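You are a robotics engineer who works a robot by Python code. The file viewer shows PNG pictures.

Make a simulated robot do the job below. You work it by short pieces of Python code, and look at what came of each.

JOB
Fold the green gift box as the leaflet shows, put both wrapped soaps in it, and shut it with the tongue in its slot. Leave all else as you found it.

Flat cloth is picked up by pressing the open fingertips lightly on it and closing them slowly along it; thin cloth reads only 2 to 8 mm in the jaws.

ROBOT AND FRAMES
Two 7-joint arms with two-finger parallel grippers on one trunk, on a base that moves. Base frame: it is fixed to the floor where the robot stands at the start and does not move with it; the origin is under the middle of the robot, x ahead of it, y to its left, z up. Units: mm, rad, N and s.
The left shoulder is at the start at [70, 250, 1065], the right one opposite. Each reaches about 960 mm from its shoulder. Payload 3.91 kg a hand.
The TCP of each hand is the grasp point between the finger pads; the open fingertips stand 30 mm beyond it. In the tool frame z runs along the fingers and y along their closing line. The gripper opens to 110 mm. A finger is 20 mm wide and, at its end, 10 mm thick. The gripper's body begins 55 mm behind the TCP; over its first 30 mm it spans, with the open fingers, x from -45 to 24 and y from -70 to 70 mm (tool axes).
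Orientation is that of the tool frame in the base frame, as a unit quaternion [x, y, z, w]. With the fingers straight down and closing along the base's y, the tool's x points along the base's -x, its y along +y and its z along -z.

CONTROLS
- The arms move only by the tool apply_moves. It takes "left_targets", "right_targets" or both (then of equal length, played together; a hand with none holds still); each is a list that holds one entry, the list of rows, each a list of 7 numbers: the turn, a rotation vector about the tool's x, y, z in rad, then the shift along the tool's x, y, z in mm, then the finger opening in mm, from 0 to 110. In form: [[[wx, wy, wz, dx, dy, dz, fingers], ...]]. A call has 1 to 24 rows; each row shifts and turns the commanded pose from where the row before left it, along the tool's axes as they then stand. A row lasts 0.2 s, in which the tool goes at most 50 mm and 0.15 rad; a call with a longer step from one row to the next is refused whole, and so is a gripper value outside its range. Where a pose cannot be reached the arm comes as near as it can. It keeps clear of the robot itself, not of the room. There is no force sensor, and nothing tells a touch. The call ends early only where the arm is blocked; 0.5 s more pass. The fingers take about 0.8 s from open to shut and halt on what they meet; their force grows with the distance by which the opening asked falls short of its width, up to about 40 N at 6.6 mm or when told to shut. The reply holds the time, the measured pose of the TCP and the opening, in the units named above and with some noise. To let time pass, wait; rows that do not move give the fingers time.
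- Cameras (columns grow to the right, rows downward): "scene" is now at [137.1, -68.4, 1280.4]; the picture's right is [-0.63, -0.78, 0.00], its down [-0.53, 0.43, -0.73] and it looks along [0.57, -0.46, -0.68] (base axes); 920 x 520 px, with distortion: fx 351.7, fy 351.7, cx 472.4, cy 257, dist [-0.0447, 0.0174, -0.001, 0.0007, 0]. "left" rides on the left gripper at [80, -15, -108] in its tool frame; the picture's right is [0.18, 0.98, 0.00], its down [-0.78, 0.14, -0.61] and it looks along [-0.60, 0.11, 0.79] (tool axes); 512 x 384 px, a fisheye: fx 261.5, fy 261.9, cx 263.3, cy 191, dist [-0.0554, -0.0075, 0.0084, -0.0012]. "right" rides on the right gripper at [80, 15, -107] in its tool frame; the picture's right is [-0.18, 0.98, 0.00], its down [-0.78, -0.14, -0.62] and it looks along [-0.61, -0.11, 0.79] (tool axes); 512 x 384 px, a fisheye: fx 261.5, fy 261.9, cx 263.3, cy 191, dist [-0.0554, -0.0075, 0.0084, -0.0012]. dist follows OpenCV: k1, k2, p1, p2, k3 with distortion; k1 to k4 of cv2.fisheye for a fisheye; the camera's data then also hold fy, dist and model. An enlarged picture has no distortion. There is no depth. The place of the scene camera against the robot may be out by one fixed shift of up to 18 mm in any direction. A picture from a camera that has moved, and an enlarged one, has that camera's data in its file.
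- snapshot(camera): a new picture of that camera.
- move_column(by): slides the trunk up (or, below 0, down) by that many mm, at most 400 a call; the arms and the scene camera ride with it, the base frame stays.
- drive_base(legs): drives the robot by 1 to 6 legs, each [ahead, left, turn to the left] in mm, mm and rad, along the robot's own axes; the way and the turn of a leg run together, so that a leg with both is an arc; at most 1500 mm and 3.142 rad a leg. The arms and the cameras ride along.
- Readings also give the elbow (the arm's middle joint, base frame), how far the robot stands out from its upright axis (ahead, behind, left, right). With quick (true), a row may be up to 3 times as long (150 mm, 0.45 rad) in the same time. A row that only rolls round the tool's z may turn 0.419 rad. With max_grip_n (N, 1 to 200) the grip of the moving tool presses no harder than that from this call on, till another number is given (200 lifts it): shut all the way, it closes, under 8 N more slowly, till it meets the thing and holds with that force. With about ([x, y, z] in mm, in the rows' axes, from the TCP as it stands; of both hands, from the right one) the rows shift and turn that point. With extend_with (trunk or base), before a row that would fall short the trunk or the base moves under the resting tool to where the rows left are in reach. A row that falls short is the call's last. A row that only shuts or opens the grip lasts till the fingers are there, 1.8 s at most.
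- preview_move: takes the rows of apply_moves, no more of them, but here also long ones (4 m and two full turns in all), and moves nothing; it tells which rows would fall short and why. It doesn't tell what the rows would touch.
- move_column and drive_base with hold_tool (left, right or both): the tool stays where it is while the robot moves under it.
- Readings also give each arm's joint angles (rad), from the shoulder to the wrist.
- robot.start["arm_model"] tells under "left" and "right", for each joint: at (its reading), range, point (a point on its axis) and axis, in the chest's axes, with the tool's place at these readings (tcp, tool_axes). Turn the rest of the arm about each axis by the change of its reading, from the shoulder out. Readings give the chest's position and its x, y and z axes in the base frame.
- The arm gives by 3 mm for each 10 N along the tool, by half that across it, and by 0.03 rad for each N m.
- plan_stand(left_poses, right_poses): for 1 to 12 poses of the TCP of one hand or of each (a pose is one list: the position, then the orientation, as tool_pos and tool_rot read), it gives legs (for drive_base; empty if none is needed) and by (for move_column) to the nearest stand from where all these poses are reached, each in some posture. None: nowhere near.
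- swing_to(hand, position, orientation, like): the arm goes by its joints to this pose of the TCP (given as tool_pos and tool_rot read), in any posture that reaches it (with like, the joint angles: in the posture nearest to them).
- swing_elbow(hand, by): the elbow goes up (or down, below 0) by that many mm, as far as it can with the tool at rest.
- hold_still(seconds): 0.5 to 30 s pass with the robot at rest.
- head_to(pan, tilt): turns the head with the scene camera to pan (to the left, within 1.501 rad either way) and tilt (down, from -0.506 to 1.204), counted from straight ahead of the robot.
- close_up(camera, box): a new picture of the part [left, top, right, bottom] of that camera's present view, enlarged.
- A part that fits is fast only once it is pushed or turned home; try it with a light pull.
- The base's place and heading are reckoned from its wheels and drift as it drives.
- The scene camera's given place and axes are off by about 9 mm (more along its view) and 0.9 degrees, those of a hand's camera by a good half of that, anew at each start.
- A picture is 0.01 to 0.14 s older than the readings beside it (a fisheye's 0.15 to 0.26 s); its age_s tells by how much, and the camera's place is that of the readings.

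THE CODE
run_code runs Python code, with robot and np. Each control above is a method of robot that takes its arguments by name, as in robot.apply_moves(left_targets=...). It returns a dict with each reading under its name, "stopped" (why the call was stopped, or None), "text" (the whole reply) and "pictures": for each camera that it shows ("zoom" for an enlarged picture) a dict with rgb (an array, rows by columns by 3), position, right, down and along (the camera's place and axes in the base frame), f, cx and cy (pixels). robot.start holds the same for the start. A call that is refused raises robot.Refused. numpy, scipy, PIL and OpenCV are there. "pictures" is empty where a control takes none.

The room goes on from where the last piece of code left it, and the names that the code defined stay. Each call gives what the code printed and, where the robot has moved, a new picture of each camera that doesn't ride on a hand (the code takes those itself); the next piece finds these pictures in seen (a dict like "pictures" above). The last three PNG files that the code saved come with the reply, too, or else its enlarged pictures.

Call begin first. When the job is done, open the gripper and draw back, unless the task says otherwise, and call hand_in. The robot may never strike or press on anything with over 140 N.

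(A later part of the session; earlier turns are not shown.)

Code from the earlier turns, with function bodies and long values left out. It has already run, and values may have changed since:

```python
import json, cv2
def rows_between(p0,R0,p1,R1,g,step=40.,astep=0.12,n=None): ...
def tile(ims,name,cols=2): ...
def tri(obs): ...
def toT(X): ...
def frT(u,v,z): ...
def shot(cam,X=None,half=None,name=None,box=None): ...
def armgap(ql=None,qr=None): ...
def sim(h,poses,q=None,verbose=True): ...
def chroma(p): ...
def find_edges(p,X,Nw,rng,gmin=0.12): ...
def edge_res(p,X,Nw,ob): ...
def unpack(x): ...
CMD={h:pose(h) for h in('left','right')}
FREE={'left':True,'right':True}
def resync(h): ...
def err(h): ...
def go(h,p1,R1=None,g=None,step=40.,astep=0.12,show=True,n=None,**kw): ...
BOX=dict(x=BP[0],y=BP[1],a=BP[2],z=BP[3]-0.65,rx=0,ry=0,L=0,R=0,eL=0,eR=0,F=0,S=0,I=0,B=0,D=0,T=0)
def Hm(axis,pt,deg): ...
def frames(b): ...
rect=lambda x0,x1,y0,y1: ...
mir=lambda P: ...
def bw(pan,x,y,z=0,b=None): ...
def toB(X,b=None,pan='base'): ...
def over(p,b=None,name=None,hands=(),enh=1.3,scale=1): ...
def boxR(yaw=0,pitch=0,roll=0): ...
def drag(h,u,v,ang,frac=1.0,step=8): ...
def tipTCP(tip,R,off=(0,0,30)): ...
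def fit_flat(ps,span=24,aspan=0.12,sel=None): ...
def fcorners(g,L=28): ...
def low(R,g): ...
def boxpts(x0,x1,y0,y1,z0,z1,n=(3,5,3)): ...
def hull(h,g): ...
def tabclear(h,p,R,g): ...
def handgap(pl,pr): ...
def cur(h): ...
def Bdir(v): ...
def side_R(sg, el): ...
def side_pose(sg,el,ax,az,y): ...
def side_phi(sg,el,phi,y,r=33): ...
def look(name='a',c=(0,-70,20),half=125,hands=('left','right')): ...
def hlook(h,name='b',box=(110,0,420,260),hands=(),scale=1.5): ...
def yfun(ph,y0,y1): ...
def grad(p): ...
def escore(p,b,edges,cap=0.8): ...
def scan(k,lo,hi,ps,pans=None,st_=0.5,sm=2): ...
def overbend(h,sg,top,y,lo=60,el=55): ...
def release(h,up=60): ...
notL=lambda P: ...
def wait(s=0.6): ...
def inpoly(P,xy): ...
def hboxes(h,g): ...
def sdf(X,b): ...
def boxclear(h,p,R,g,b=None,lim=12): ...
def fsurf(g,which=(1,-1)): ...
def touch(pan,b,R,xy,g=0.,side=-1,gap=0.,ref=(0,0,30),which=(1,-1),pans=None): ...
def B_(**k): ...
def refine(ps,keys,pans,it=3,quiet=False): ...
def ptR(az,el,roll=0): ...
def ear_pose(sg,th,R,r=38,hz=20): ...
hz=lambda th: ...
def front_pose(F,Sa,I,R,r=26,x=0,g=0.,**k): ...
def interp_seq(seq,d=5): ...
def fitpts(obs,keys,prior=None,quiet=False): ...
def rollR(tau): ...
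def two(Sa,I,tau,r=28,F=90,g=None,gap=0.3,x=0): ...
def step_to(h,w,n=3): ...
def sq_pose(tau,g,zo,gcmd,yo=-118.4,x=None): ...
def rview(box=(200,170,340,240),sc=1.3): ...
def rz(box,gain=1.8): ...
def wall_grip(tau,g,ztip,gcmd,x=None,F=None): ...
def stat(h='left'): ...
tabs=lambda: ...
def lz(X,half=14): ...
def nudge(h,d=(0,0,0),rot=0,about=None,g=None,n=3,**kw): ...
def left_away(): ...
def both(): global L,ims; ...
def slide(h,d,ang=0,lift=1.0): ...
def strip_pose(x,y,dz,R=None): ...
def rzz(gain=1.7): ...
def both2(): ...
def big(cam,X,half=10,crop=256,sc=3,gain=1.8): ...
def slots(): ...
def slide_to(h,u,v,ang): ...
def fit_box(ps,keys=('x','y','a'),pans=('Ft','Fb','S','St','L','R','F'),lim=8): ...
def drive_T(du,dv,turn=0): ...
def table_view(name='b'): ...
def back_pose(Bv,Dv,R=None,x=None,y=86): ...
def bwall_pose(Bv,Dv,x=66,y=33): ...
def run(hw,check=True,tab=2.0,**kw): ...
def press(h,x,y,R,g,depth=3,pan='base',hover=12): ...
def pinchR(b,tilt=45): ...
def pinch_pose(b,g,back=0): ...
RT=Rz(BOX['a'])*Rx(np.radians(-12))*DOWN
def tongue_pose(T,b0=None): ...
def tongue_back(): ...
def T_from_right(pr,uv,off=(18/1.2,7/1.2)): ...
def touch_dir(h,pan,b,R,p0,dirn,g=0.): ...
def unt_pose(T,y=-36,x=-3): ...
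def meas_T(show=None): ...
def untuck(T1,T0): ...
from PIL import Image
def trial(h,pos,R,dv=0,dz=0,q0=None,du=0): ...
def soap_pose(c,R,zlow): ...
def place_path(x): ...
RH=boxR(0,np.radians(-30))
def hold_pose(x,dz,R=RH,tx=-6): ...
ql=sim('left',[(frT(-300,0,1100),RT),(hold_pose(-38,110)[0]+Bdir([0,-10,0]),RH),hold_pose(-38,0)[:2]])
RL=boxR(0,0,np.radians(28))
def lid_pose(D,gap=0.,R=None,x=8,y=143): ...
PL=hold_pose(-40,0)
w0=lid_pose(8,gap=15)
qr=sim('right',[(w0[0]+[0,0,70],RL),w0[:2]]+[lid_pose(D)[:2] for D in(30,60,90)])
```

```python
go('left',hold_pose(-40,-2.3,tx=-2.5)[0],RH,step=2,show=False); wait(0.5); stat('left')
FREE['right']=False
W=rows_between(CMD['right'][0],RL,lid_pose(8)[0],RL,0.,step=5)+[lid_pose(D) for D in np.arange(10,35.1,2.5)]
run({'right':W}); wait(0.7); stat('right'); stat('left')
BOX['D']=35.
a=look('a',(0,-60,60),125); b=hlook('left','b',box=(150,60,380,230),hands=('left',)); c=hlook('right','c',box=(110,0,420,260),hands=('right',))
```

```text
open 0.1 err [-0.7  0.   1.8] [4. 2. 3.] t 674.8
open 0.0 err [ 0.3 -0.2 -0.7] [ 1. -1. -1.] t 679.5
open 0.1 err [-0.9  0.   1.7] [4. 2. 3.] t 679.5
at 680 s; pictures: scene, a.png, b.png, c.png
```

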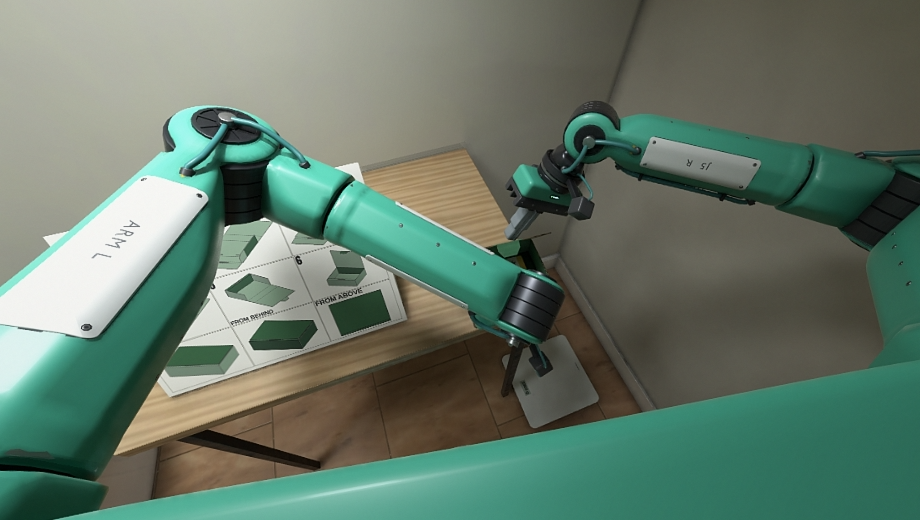

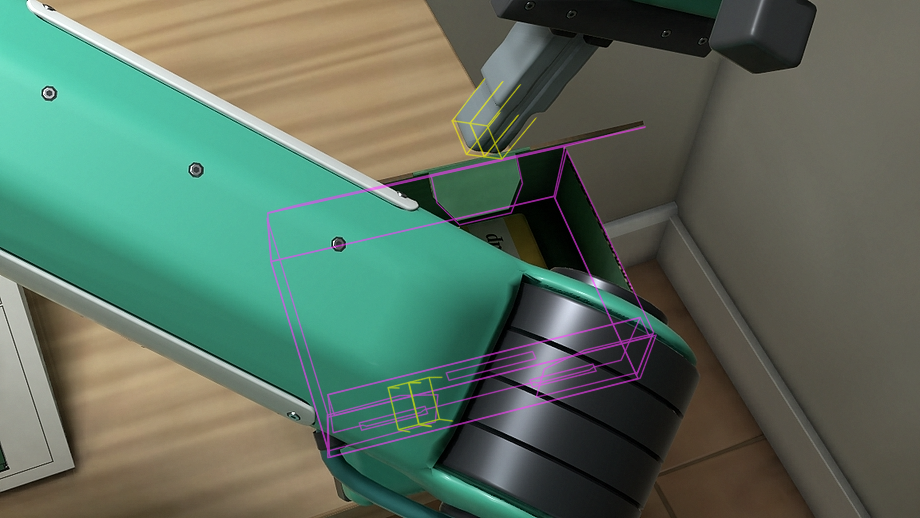

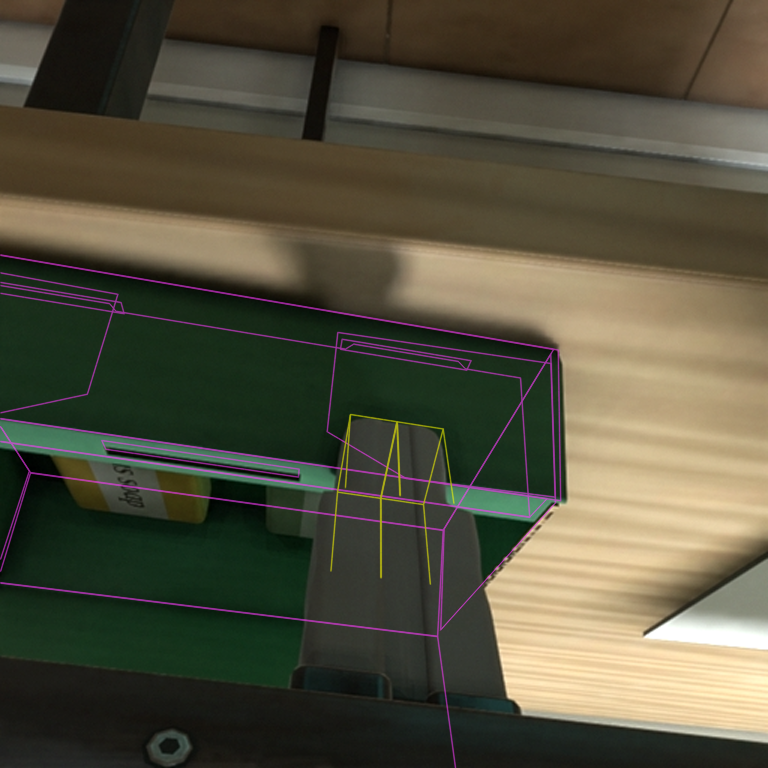

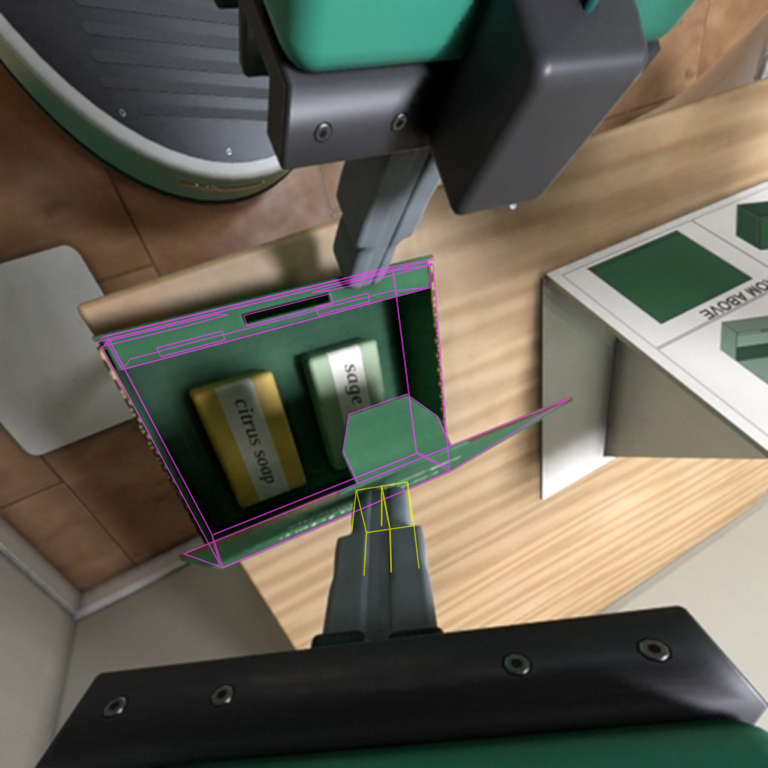

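```python
run({'right':[lid_pose(D) for D in np.arange(37.5,60.1,2.5)]}); wait(0.6); stat('right'); stat('left')
BOX['D']=59.
c=hlook('right','c',box=(110,0,420,260),hands=('right',))
run({'right':[lid_pose(D) for D in np.arange(62,73.1,1.83)]}); wait(0.7); stat('right'); stat('left')
BOX['D']=72.
X=bw('base',0,-112,50)
pl=shot('left',X,40); pr=shot('right',X,40)
tile([over(pl,scale=1.7,enh=1.5),over(pr,scale=1.7,enh=1.5)],'a')
tile([cv2.resize(np.clip(q['rgb']*1.5,0,255).astype(np.uint8),None,fx=1.7,fy=1.7,interpolation=cv2.INTER_CUBIC) for q in(pl,pr)],'b')
```

```text
open 0.0 err [ 0.4 -0.3  0.5] [ 1. -1. -1.] t 682.6
open 0.1 err [-0.9 -0.1  1.7] [4. 2. 3.] t 682.6
open 0.0 err [ 0.4  0.4 -0.4] [ 1. -0. -3.] t 684.9
open 0.1 err [-0.9 -0.1  1.7] [4. 2. 3.] t 684.9
at 685 s; pictures: scene, c.png, a.png, b.png
```

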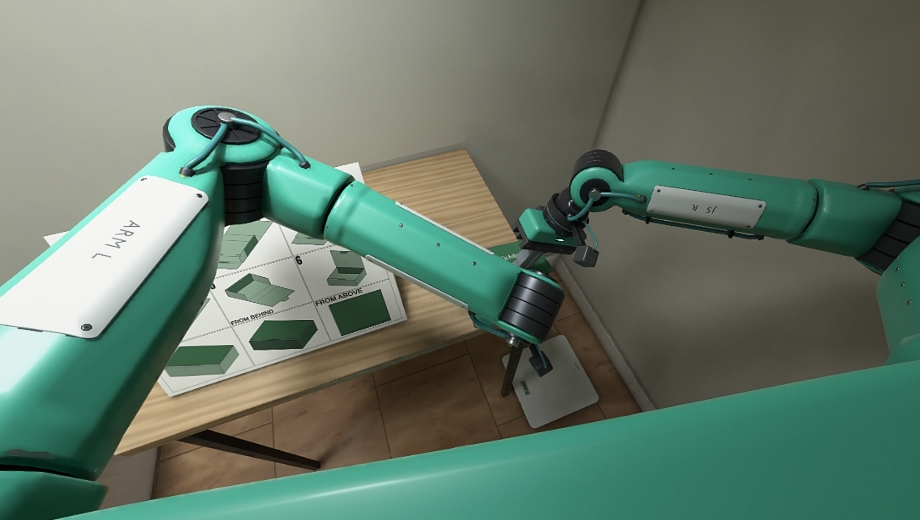

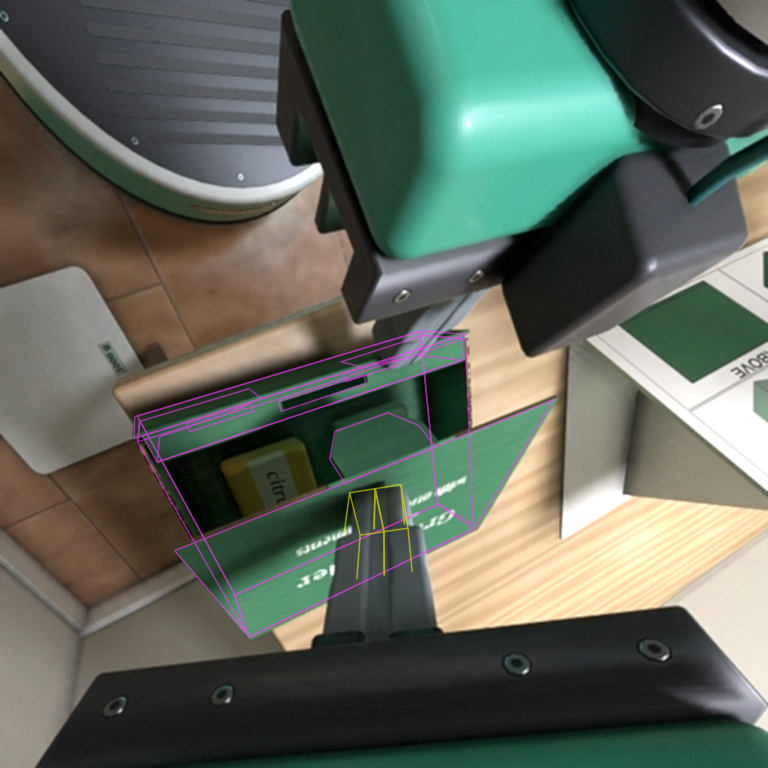

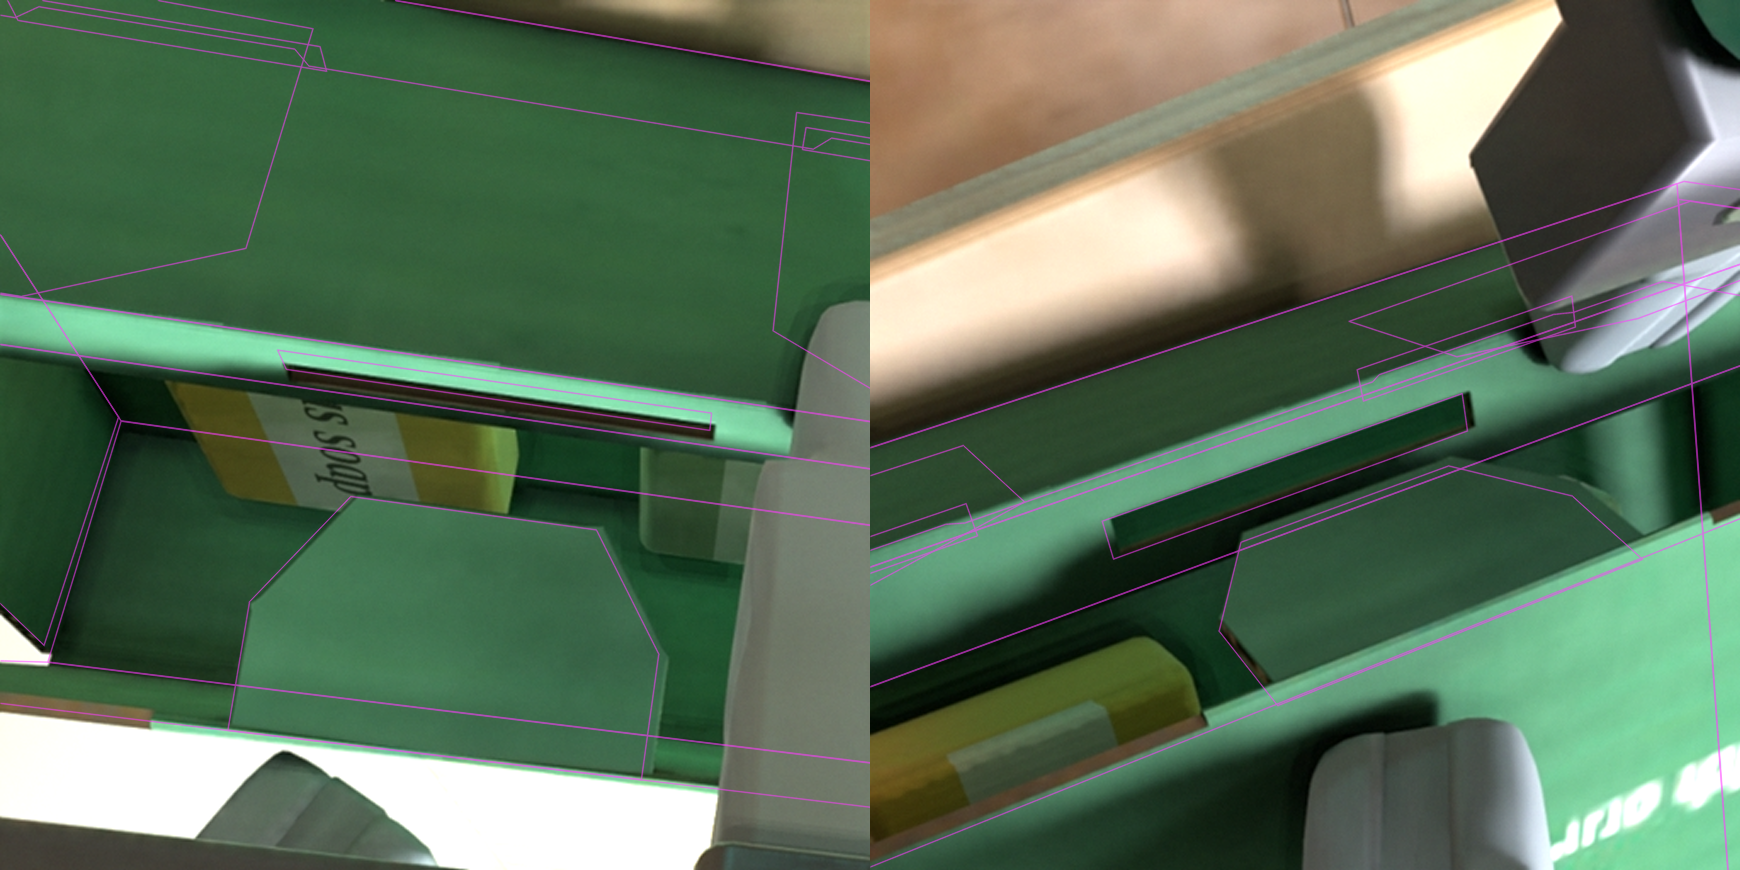

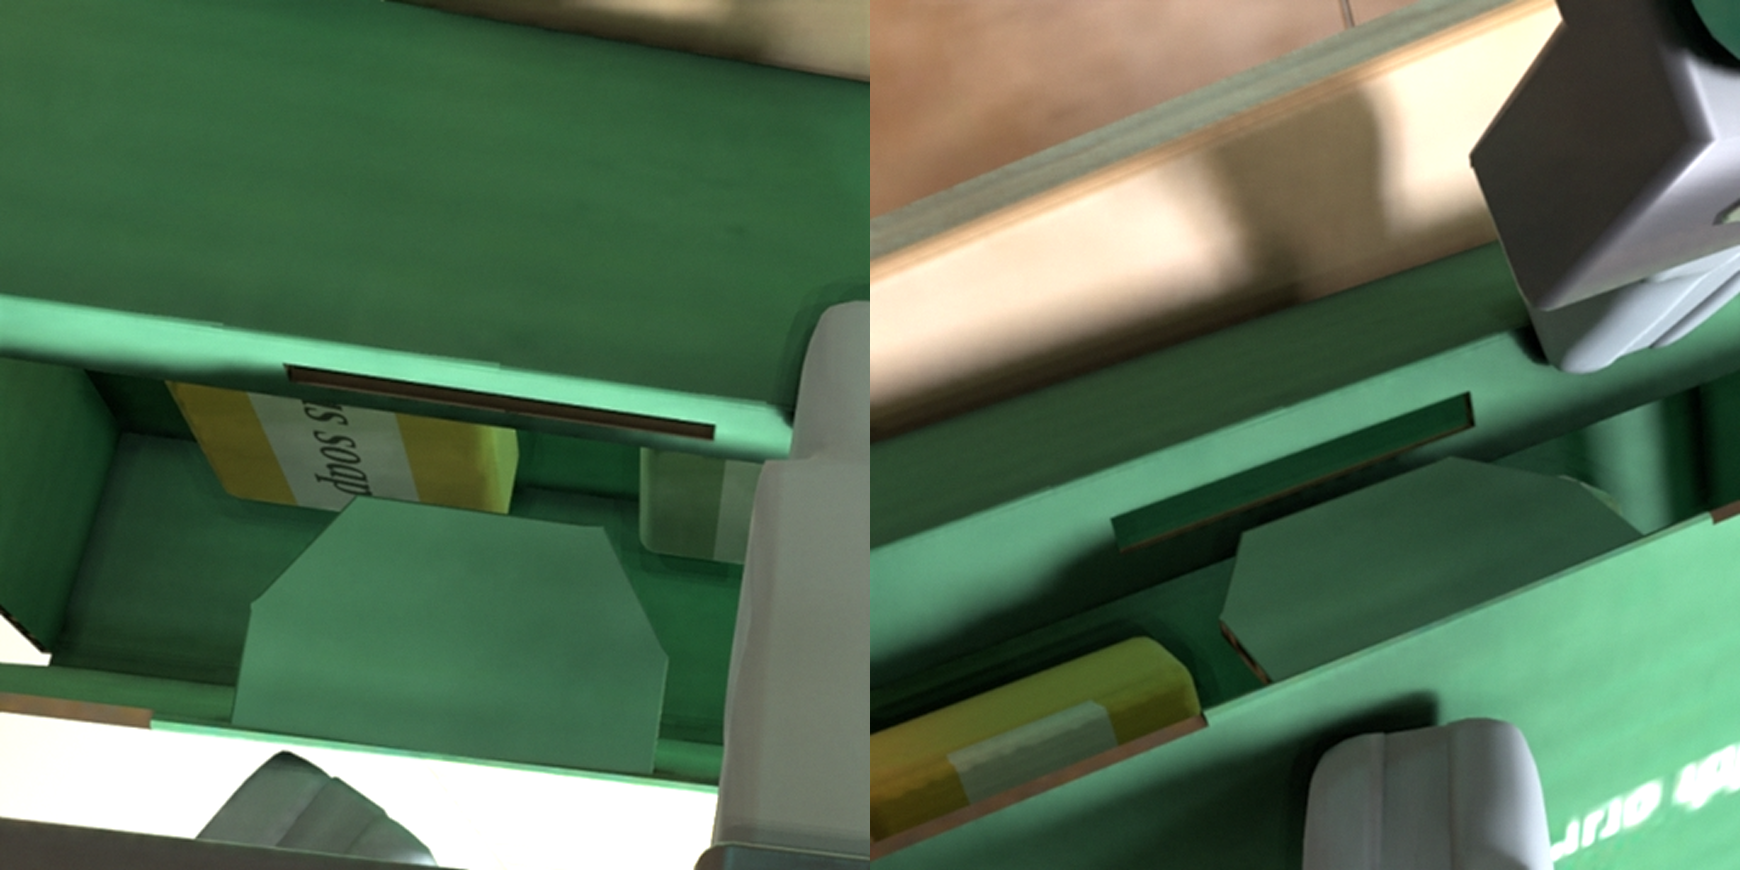

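```python
def T2(a,b):
    X,r=tri([(pl,(np.array(a)+0.5)/1.7-0.5),(pr,(np.array(b)+0.5)/1.7-0.5)]); return toB(X).round(1),r
pts={'tipR':((356,495),(371,532)),'tipL':((603,527),(580,457)),'slotFR':((284,364),(242,519)),'slotFL':((714,426),(600,392)),'slotBR':((291,380),(252,552)),'slotBL':((715,439),(605,427)),'shoulderR':((252,603),(353,618)),'rootR':((152,722),(335,712)),'rootL':((719,788),(841,514))}
Q={k:T2(*v) for k,v in pts.items()}
for k,v in Q.items(): print(k,v)
tip=(Q['tipR'][0]+Q['tipL'][0])/2; sf=(Q['slotFR'][0]+Q['slotFL'][0])/2; sb=(Q['slotBR'][0]+Q['slotBL'][0])/2
hz=sf[2]+1.35; r=np.hypot(tip[1]-1.5,tip[2]-hz); print('tip',tip,'slot',sf,sb,'outer face lands at',1.5-r)
```

```text
tipR (array([  11.5, -112.9,   56.2]), [0.2, 0.2])
tipL (array([ -12.6, -112.8,   56. ]), [0.1, 0.1])
slotFR (array([  20.8, -114.3,   43.9]), [0.2, 0.2])
slotFL (array([ -22.1, -114.4,   43.9]), [0.1, 0.1])
slotBR (array([  20.8, -110.7,   43.8]), [0.1, 0.1])
slotBL (array([ -22.3, -110.3,   43.4]), [0.1, 0.1])
shoulderR (array([  19.2, -110.2,   67.8]), [0.0, 0.0])
rootR (array([  26.3, -107.6,   79.8]), [0.3, 0.3])
rootL (array([ -27.6, -107.5,   79.8]), [0.1, 0.1])
tip [  -0.55 -112.85   56.1 ] slot [  -0.65 -114.35   43.9 ] [  -0.75 -110.5    43.6 ] outer face lands at -113.36359301362639
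at 685 s; pictures: none, as the robot has not moved
```

```python
def views(X=None,half=34):
    X=bw('base',0,-112,46) if X is None else X
    return [cv2.resize(np.clip(shot(h,X,half)['rgb']*1.4,0,255).astype(np.uint8),(768,768),interpolation=cv2.INTER_CUBIC) for h in('left','right')]
run({'right':[lid_pose(D) for D in (74.5,76,77,78,79)]}); wait(0.7); stat('right')
tile(views(),'a')
run({'right':[lid_pose(D) for D in (79.7,80.4,81,81.5)]}); wait(0.7); stat('right'); stat('left')
tile(views(),'b')
```

```text
open 0.0 err [ 0.6  0.3 -0.7] [-1. -0. -1.] t 686.9
open 0.0 err [ 1.5 -0.1 -0.5] [-1. -0. -1.] t 688.7
open 0.1 err [-0.9  0.   1.7] [4. 2. 3.] t 688.7
at 689 s; pictures: scene, a.png, b.png
```

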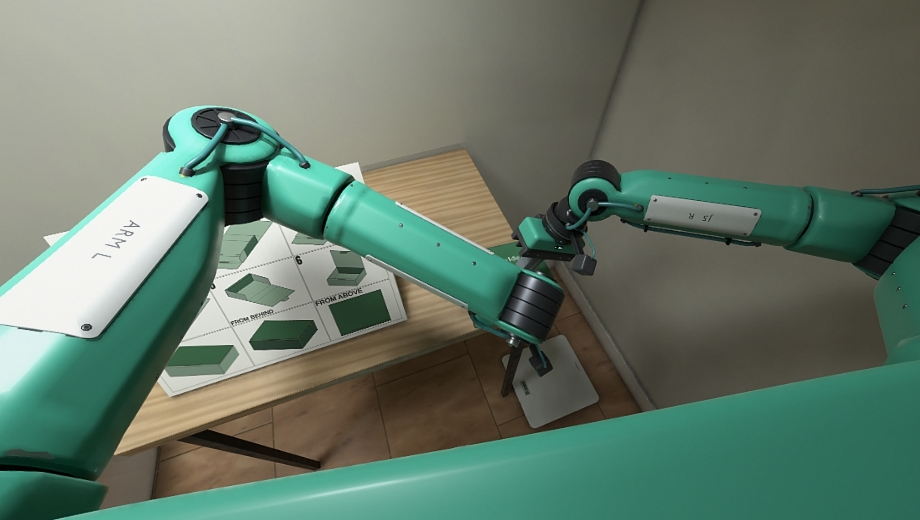

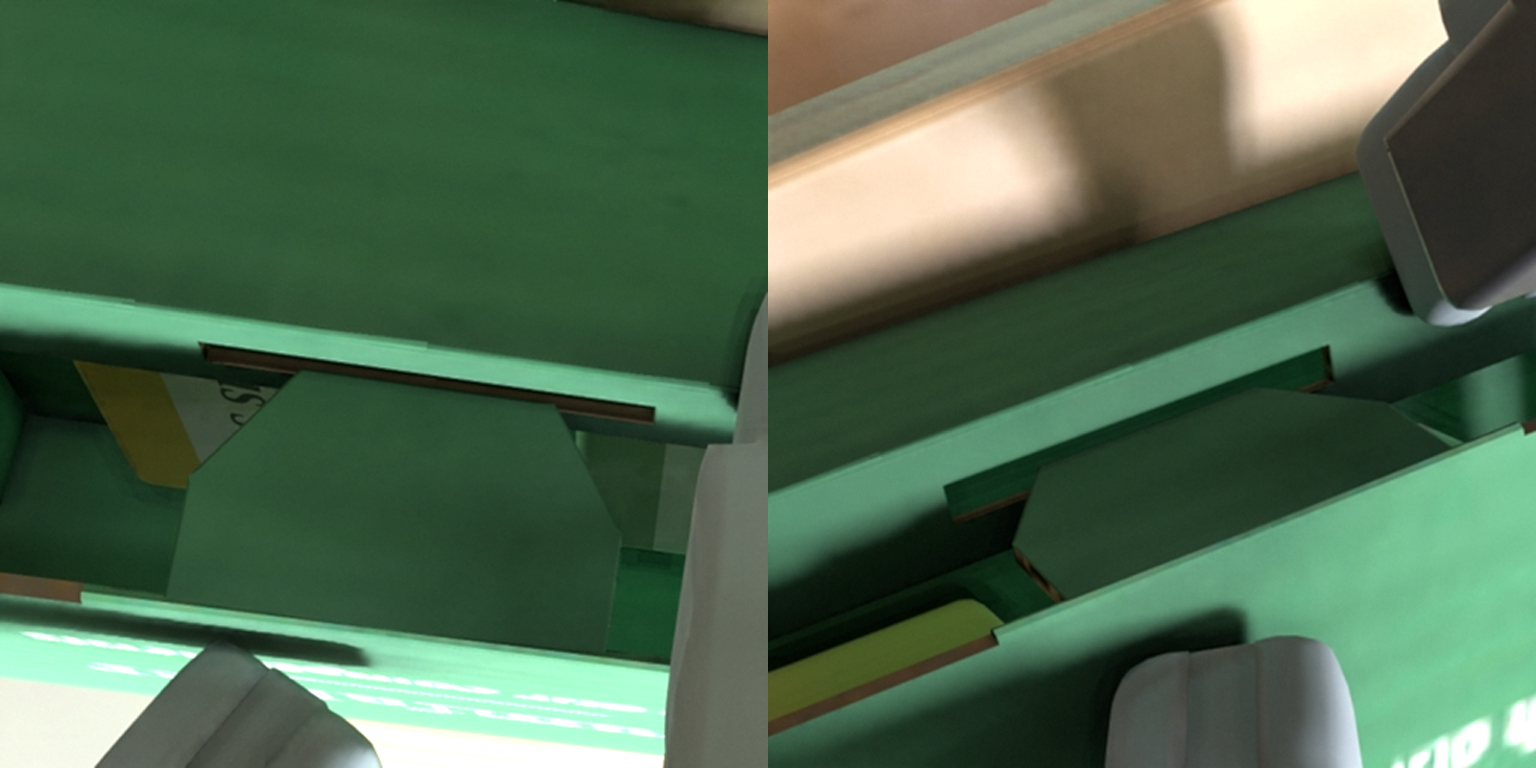

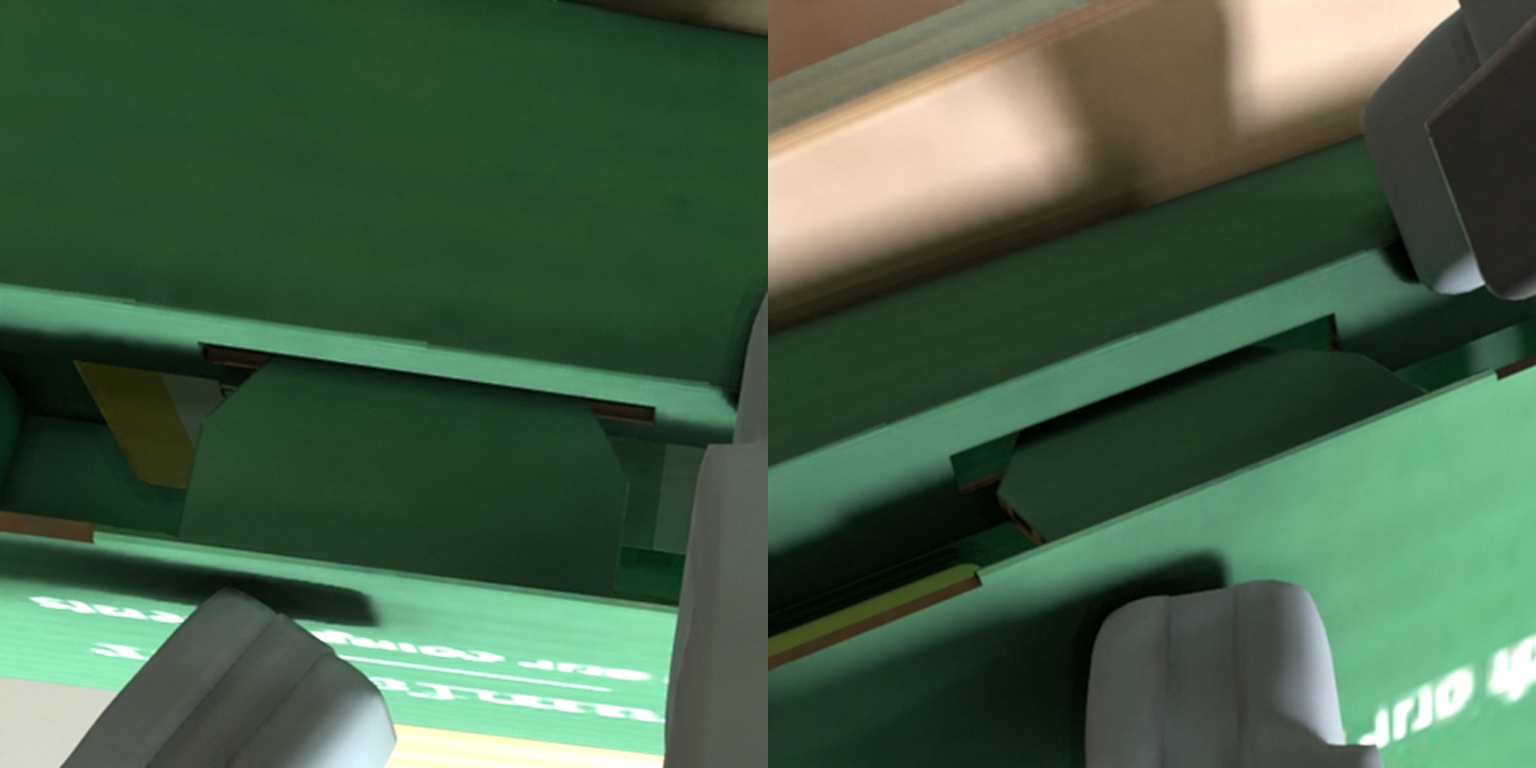

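```python
run({'right':[lid_pose(D) for D in (82.5,83.5,84.3,85)]}); wait(0.6); stat('right')
pL=CMD['left'][0]
go('left',pL+[0,0,2.5]+Bdir([0,-1,0]),RH,step=2,show=False)
go('left',pL+[0,0,8]+Bdir([-4,-28,0]),RH,step=8); FREE['left']=True
wait(0.6); stat('right'); tile(views(),'a')
run({'right':[lid_pose(D) for D in (86,87,88,89,89.7)]}); wait(0.7); stat('right')
tile(views(),'b')
```

```text
open 0.0 err [0.8 0.1 0.6] [-1. -0. -1.] t 690.4
left T [-131.8  -22.9  915.7] err [ 0.  -2.8  0.7] [4 2 3] open 0.1 t 692.2 {'leaf': 94, 'part': 0, 'wall': 506, 'back': 389} gap 30
open 0.0 err [0.7 0.2 0.5] [ 1.  1. -1.] t 692.8
open 0.0 err [ 0.2 -0.6  0.1] [ 1. -0. -3.] t 694.7
at 695 s; pictures: scene, a.png, b.png
```

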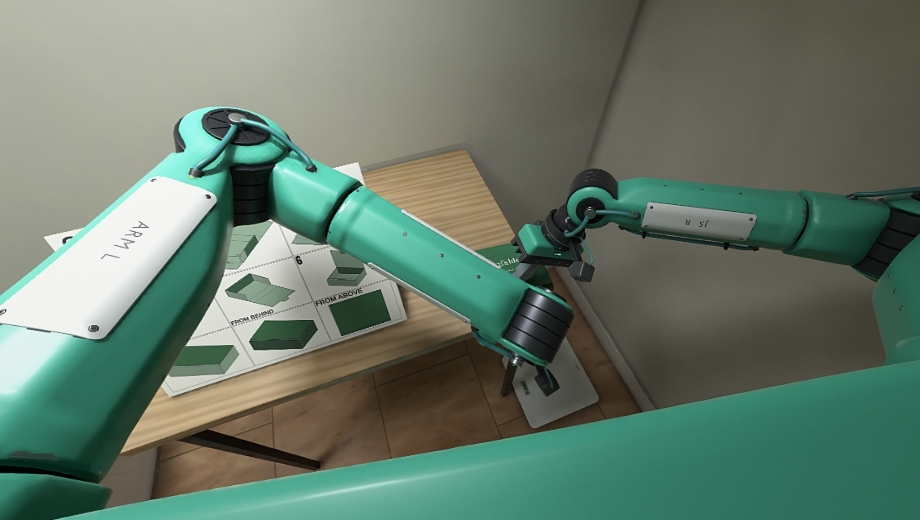

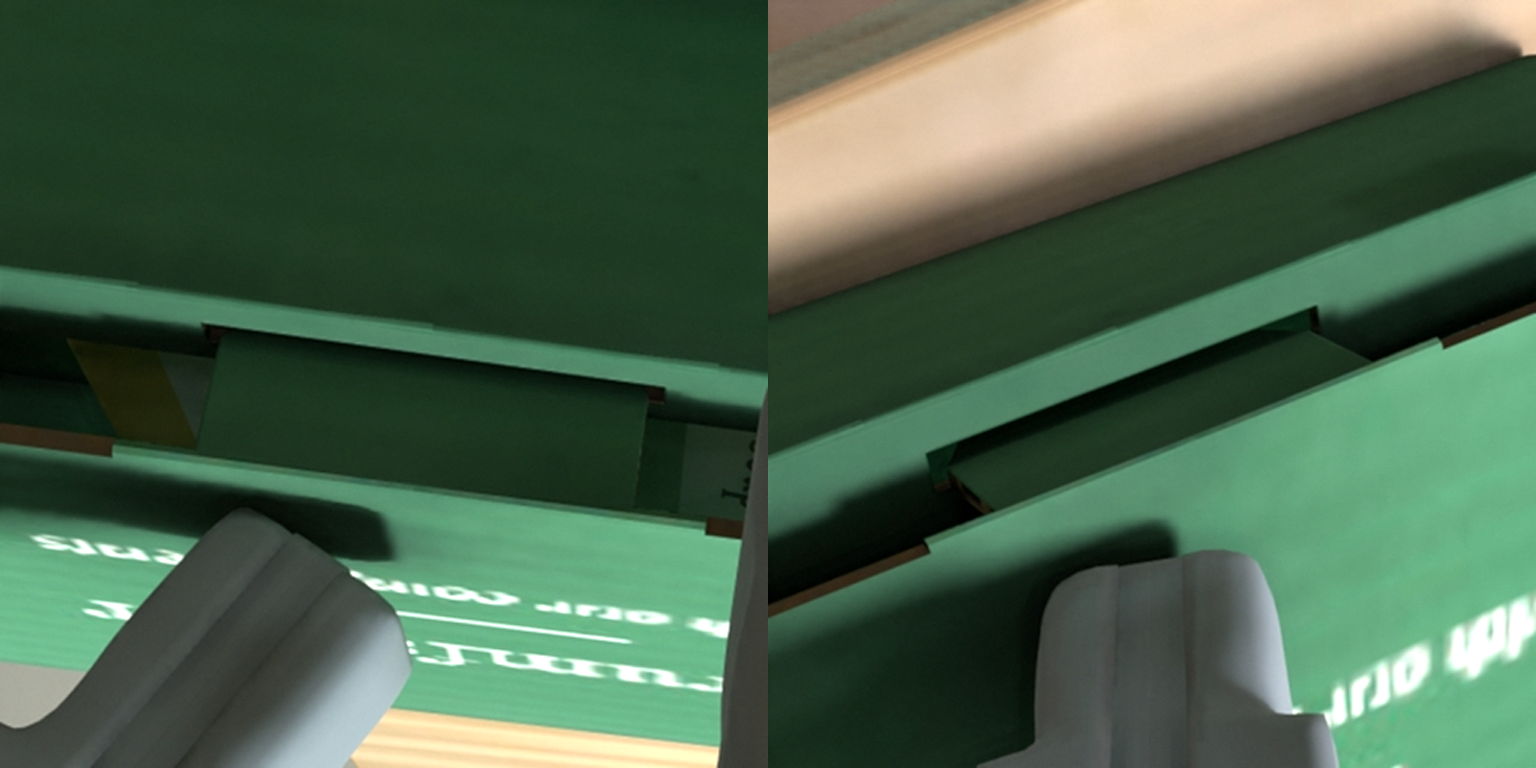

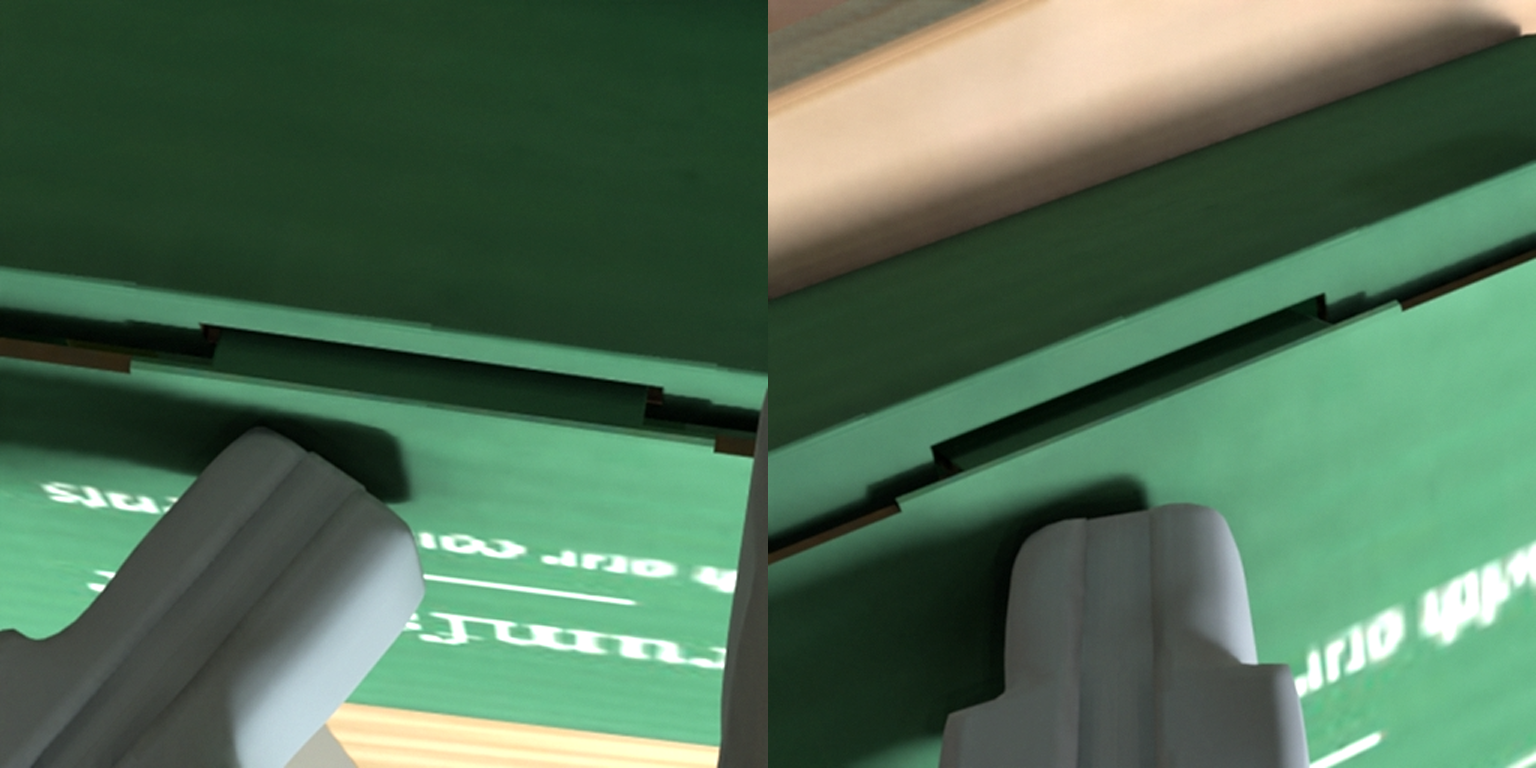

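```python
p0=CMD['right'][0].copy()
for dz in (2,4,5.5):
    go('right',p0+[0,0,-dz]+Bdir([0,-0.15*dz,0]),RL,step=1.2,show=False); wait(0.6); stat('right')
    if err('right')[0][2]>3: break
tile(views(),'a')
```

```text
open 0.0 err [0.5 0.4 0.3] [-1. -0. -3.] t 695.9
open 0.0 err [ 0.6 -0.4  1. ] [-1. -0. -3.] t 697.1
open 0.0 err [ 0.8 -0.2  2. ] [ 3. -4. -4.] t 698.2
at 698 s; pictures: scene, a.png
```

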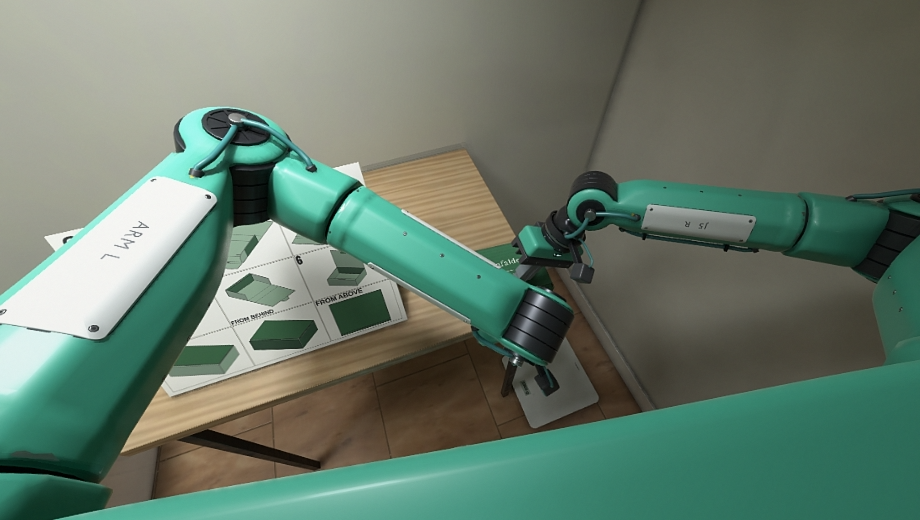

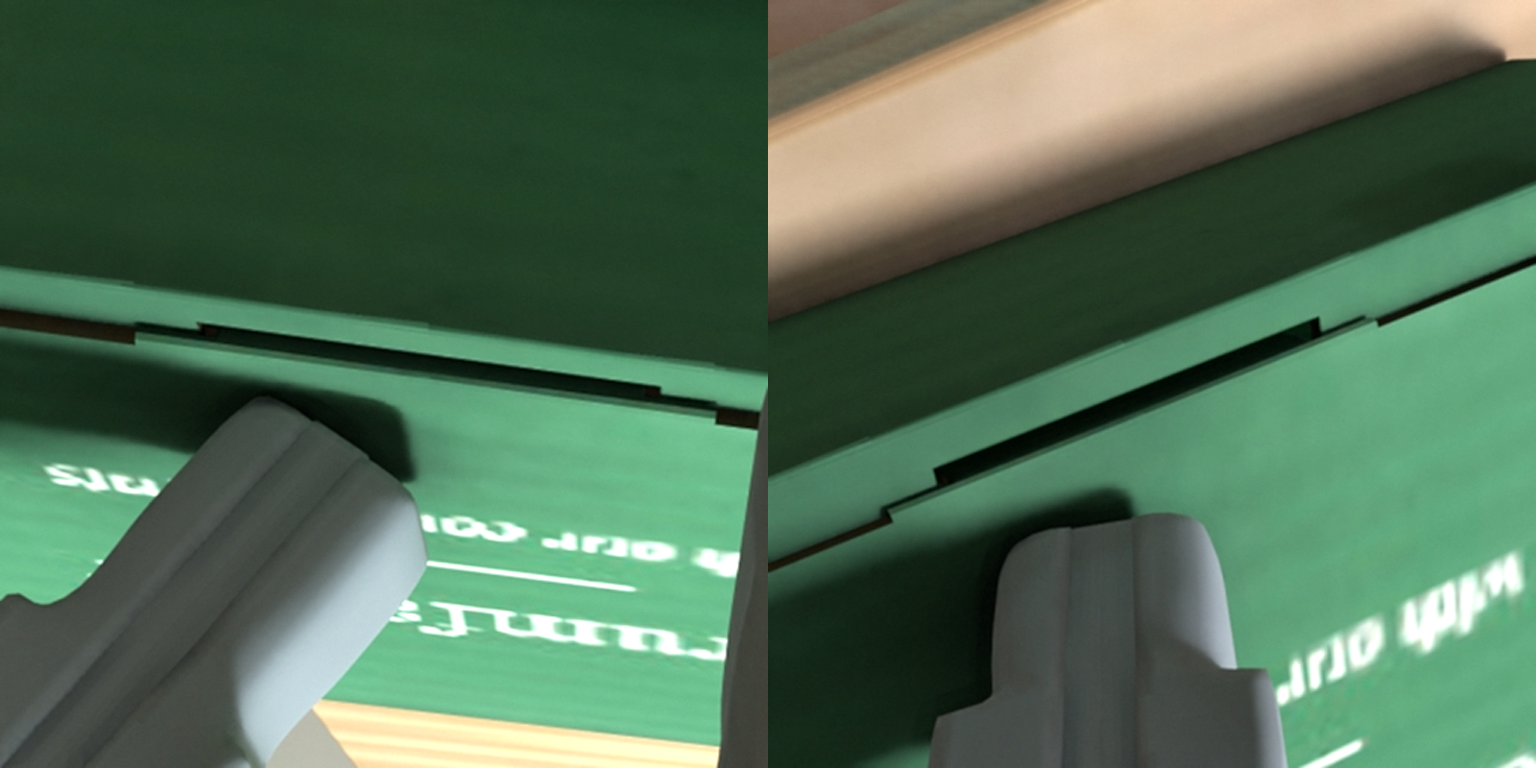

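```python
go('right',p0+[0,0,-7.2]+Bdir([0,-1,0]),RL,step=1.2,show=False); wait(1.0); stat('right')
v1=views()
go('right',p0+[0,0,3.5]+Bdir([0,-0.5,0]),RL,step=1.5,show=False); wait(1.5); stat('right')
v2=views(); tile(v1,'a'); tile(v2,'b')
```

```text
open 0.0 err [0.7 0.7 3.8] [ 5. -5. -2.] t 699.7
open 0.0 err [-0.2 -0.5 -1.4] [ 1. -1. -1.] t 703.2
at 703 s; pictures: scene, a.png, b.png
```

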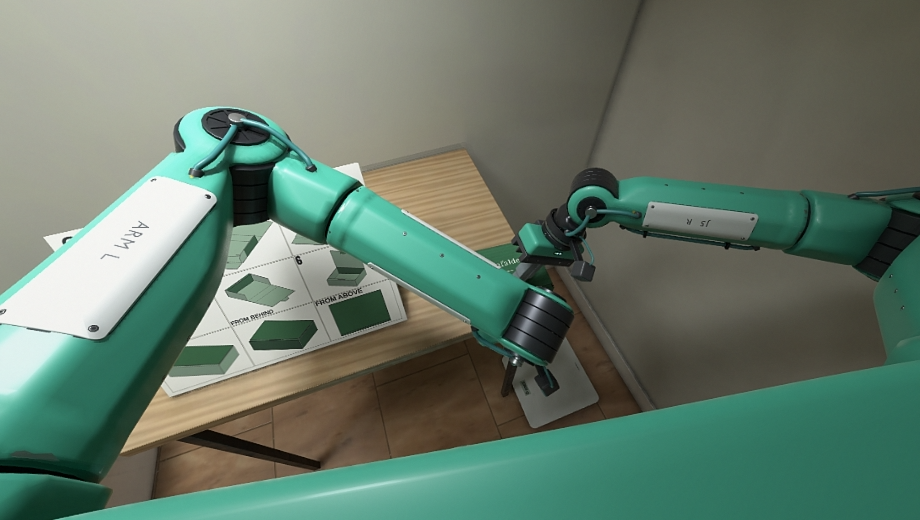

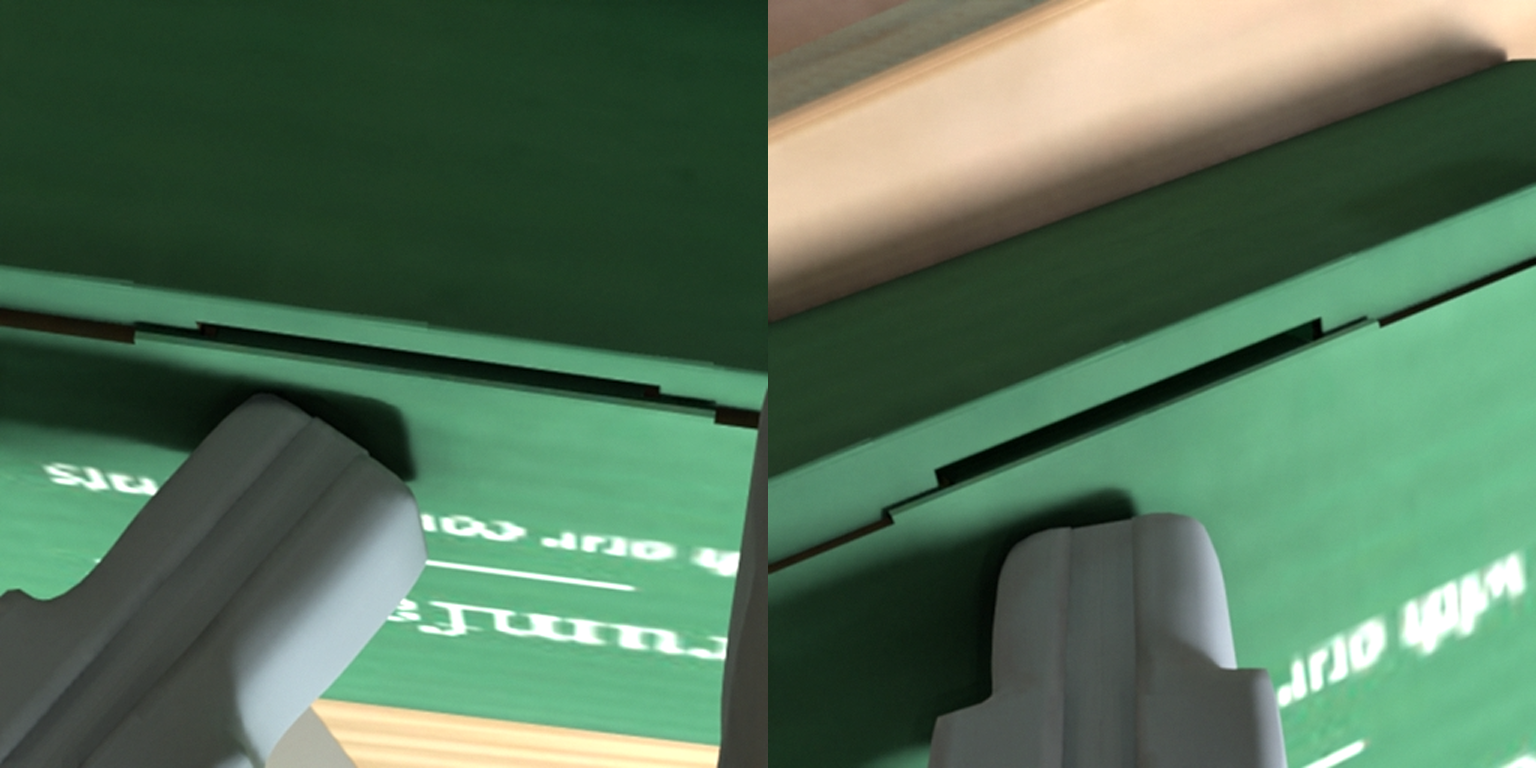

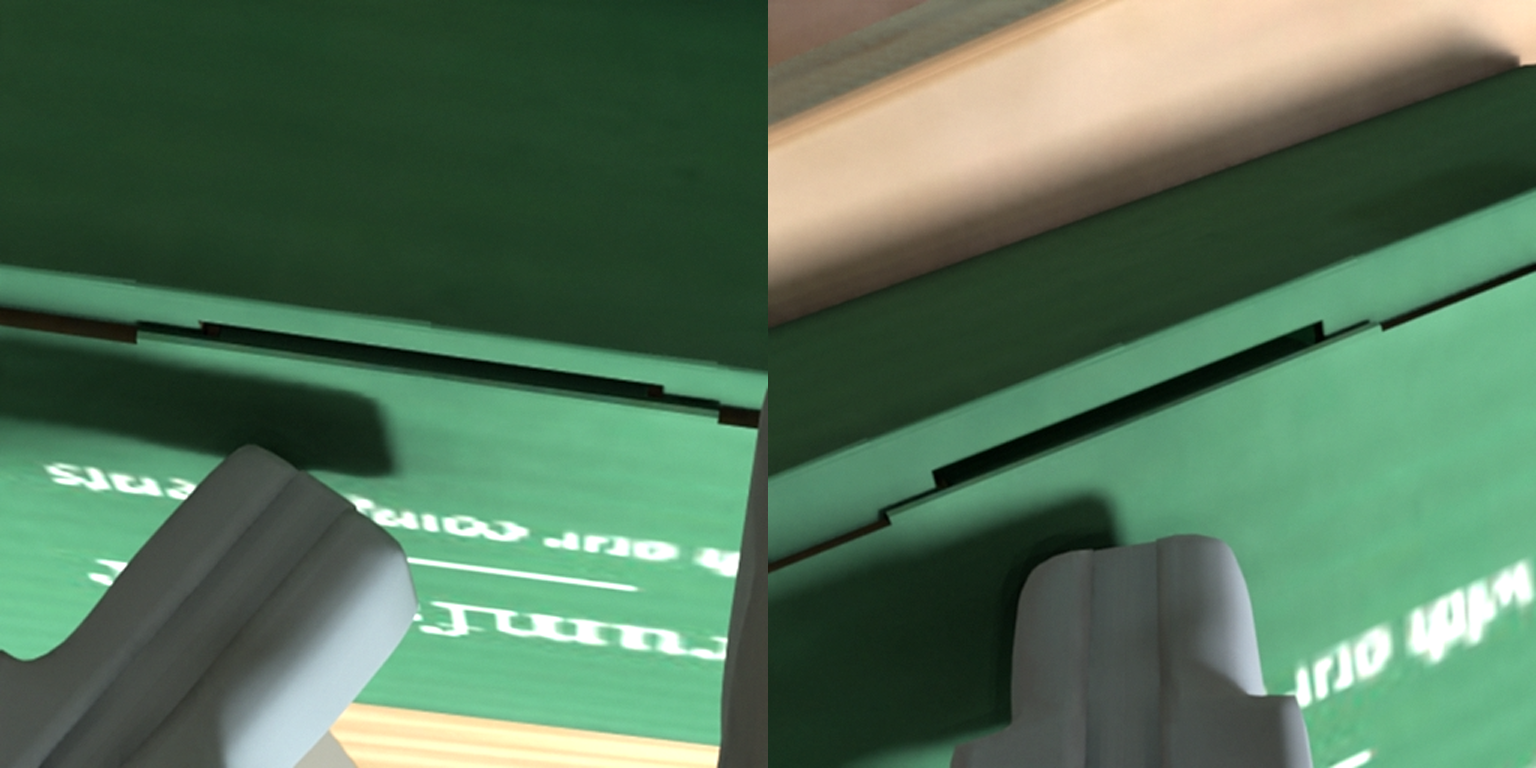

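```python
BOX['D']=90.; BOX['T']=91.
FREE['right']=True
go('right',p0+[0,0,40]+Bdir([15,10,0]),RL,step=12,show=False)
go('right',p0+[0,0,140]+Bdir([20,110,0]),RL,step=25)
go('left',hold_pose(-40,110)[0]+Bdir([0,-10,0]),RH,step=25,show=False)
go('left',frT(-330,-10,1100),RT)
wait(8)
p=shot('scene',bw('base',0,-60,25),105); Image.fromarray(np.clip(p['rgb']*1.35,0,255).astype(np.uint8)).resize((1840,1036),Image.LANCZOS).save('a.png'); over(p,name='b')
print([toT(bw('base',x,y)).round(1) for x,y in((82,2),(82,-118),(-82,-118),(-82,2))])
```

```text
right T [ -29.3  147.9 1057.7] err [ 0.6 -1.1 -1.1] [ 1  1 -1] open 0.0 t 706.0 {'leaf': 223, 'part': 2, 'wall': 89, 'back': 364} gap 165
left T [-331.1   -9.  1098.7] err [-1.   0.9 -1.1] [-7 -2 -5] open 0.1 t 709.1 {'leaf': 162, 'part': 0, 'wall': 719, 'back': 414} gap 262
[array([  8.6, 133.1, 842. ]), array([ -2.2,  13.6, 842. ]), array([-165.6,   28.4,  842. ]), array([-154.7,  147.9,  842. ])]
at 717 s; pictures: scene, a.png, b.png
```

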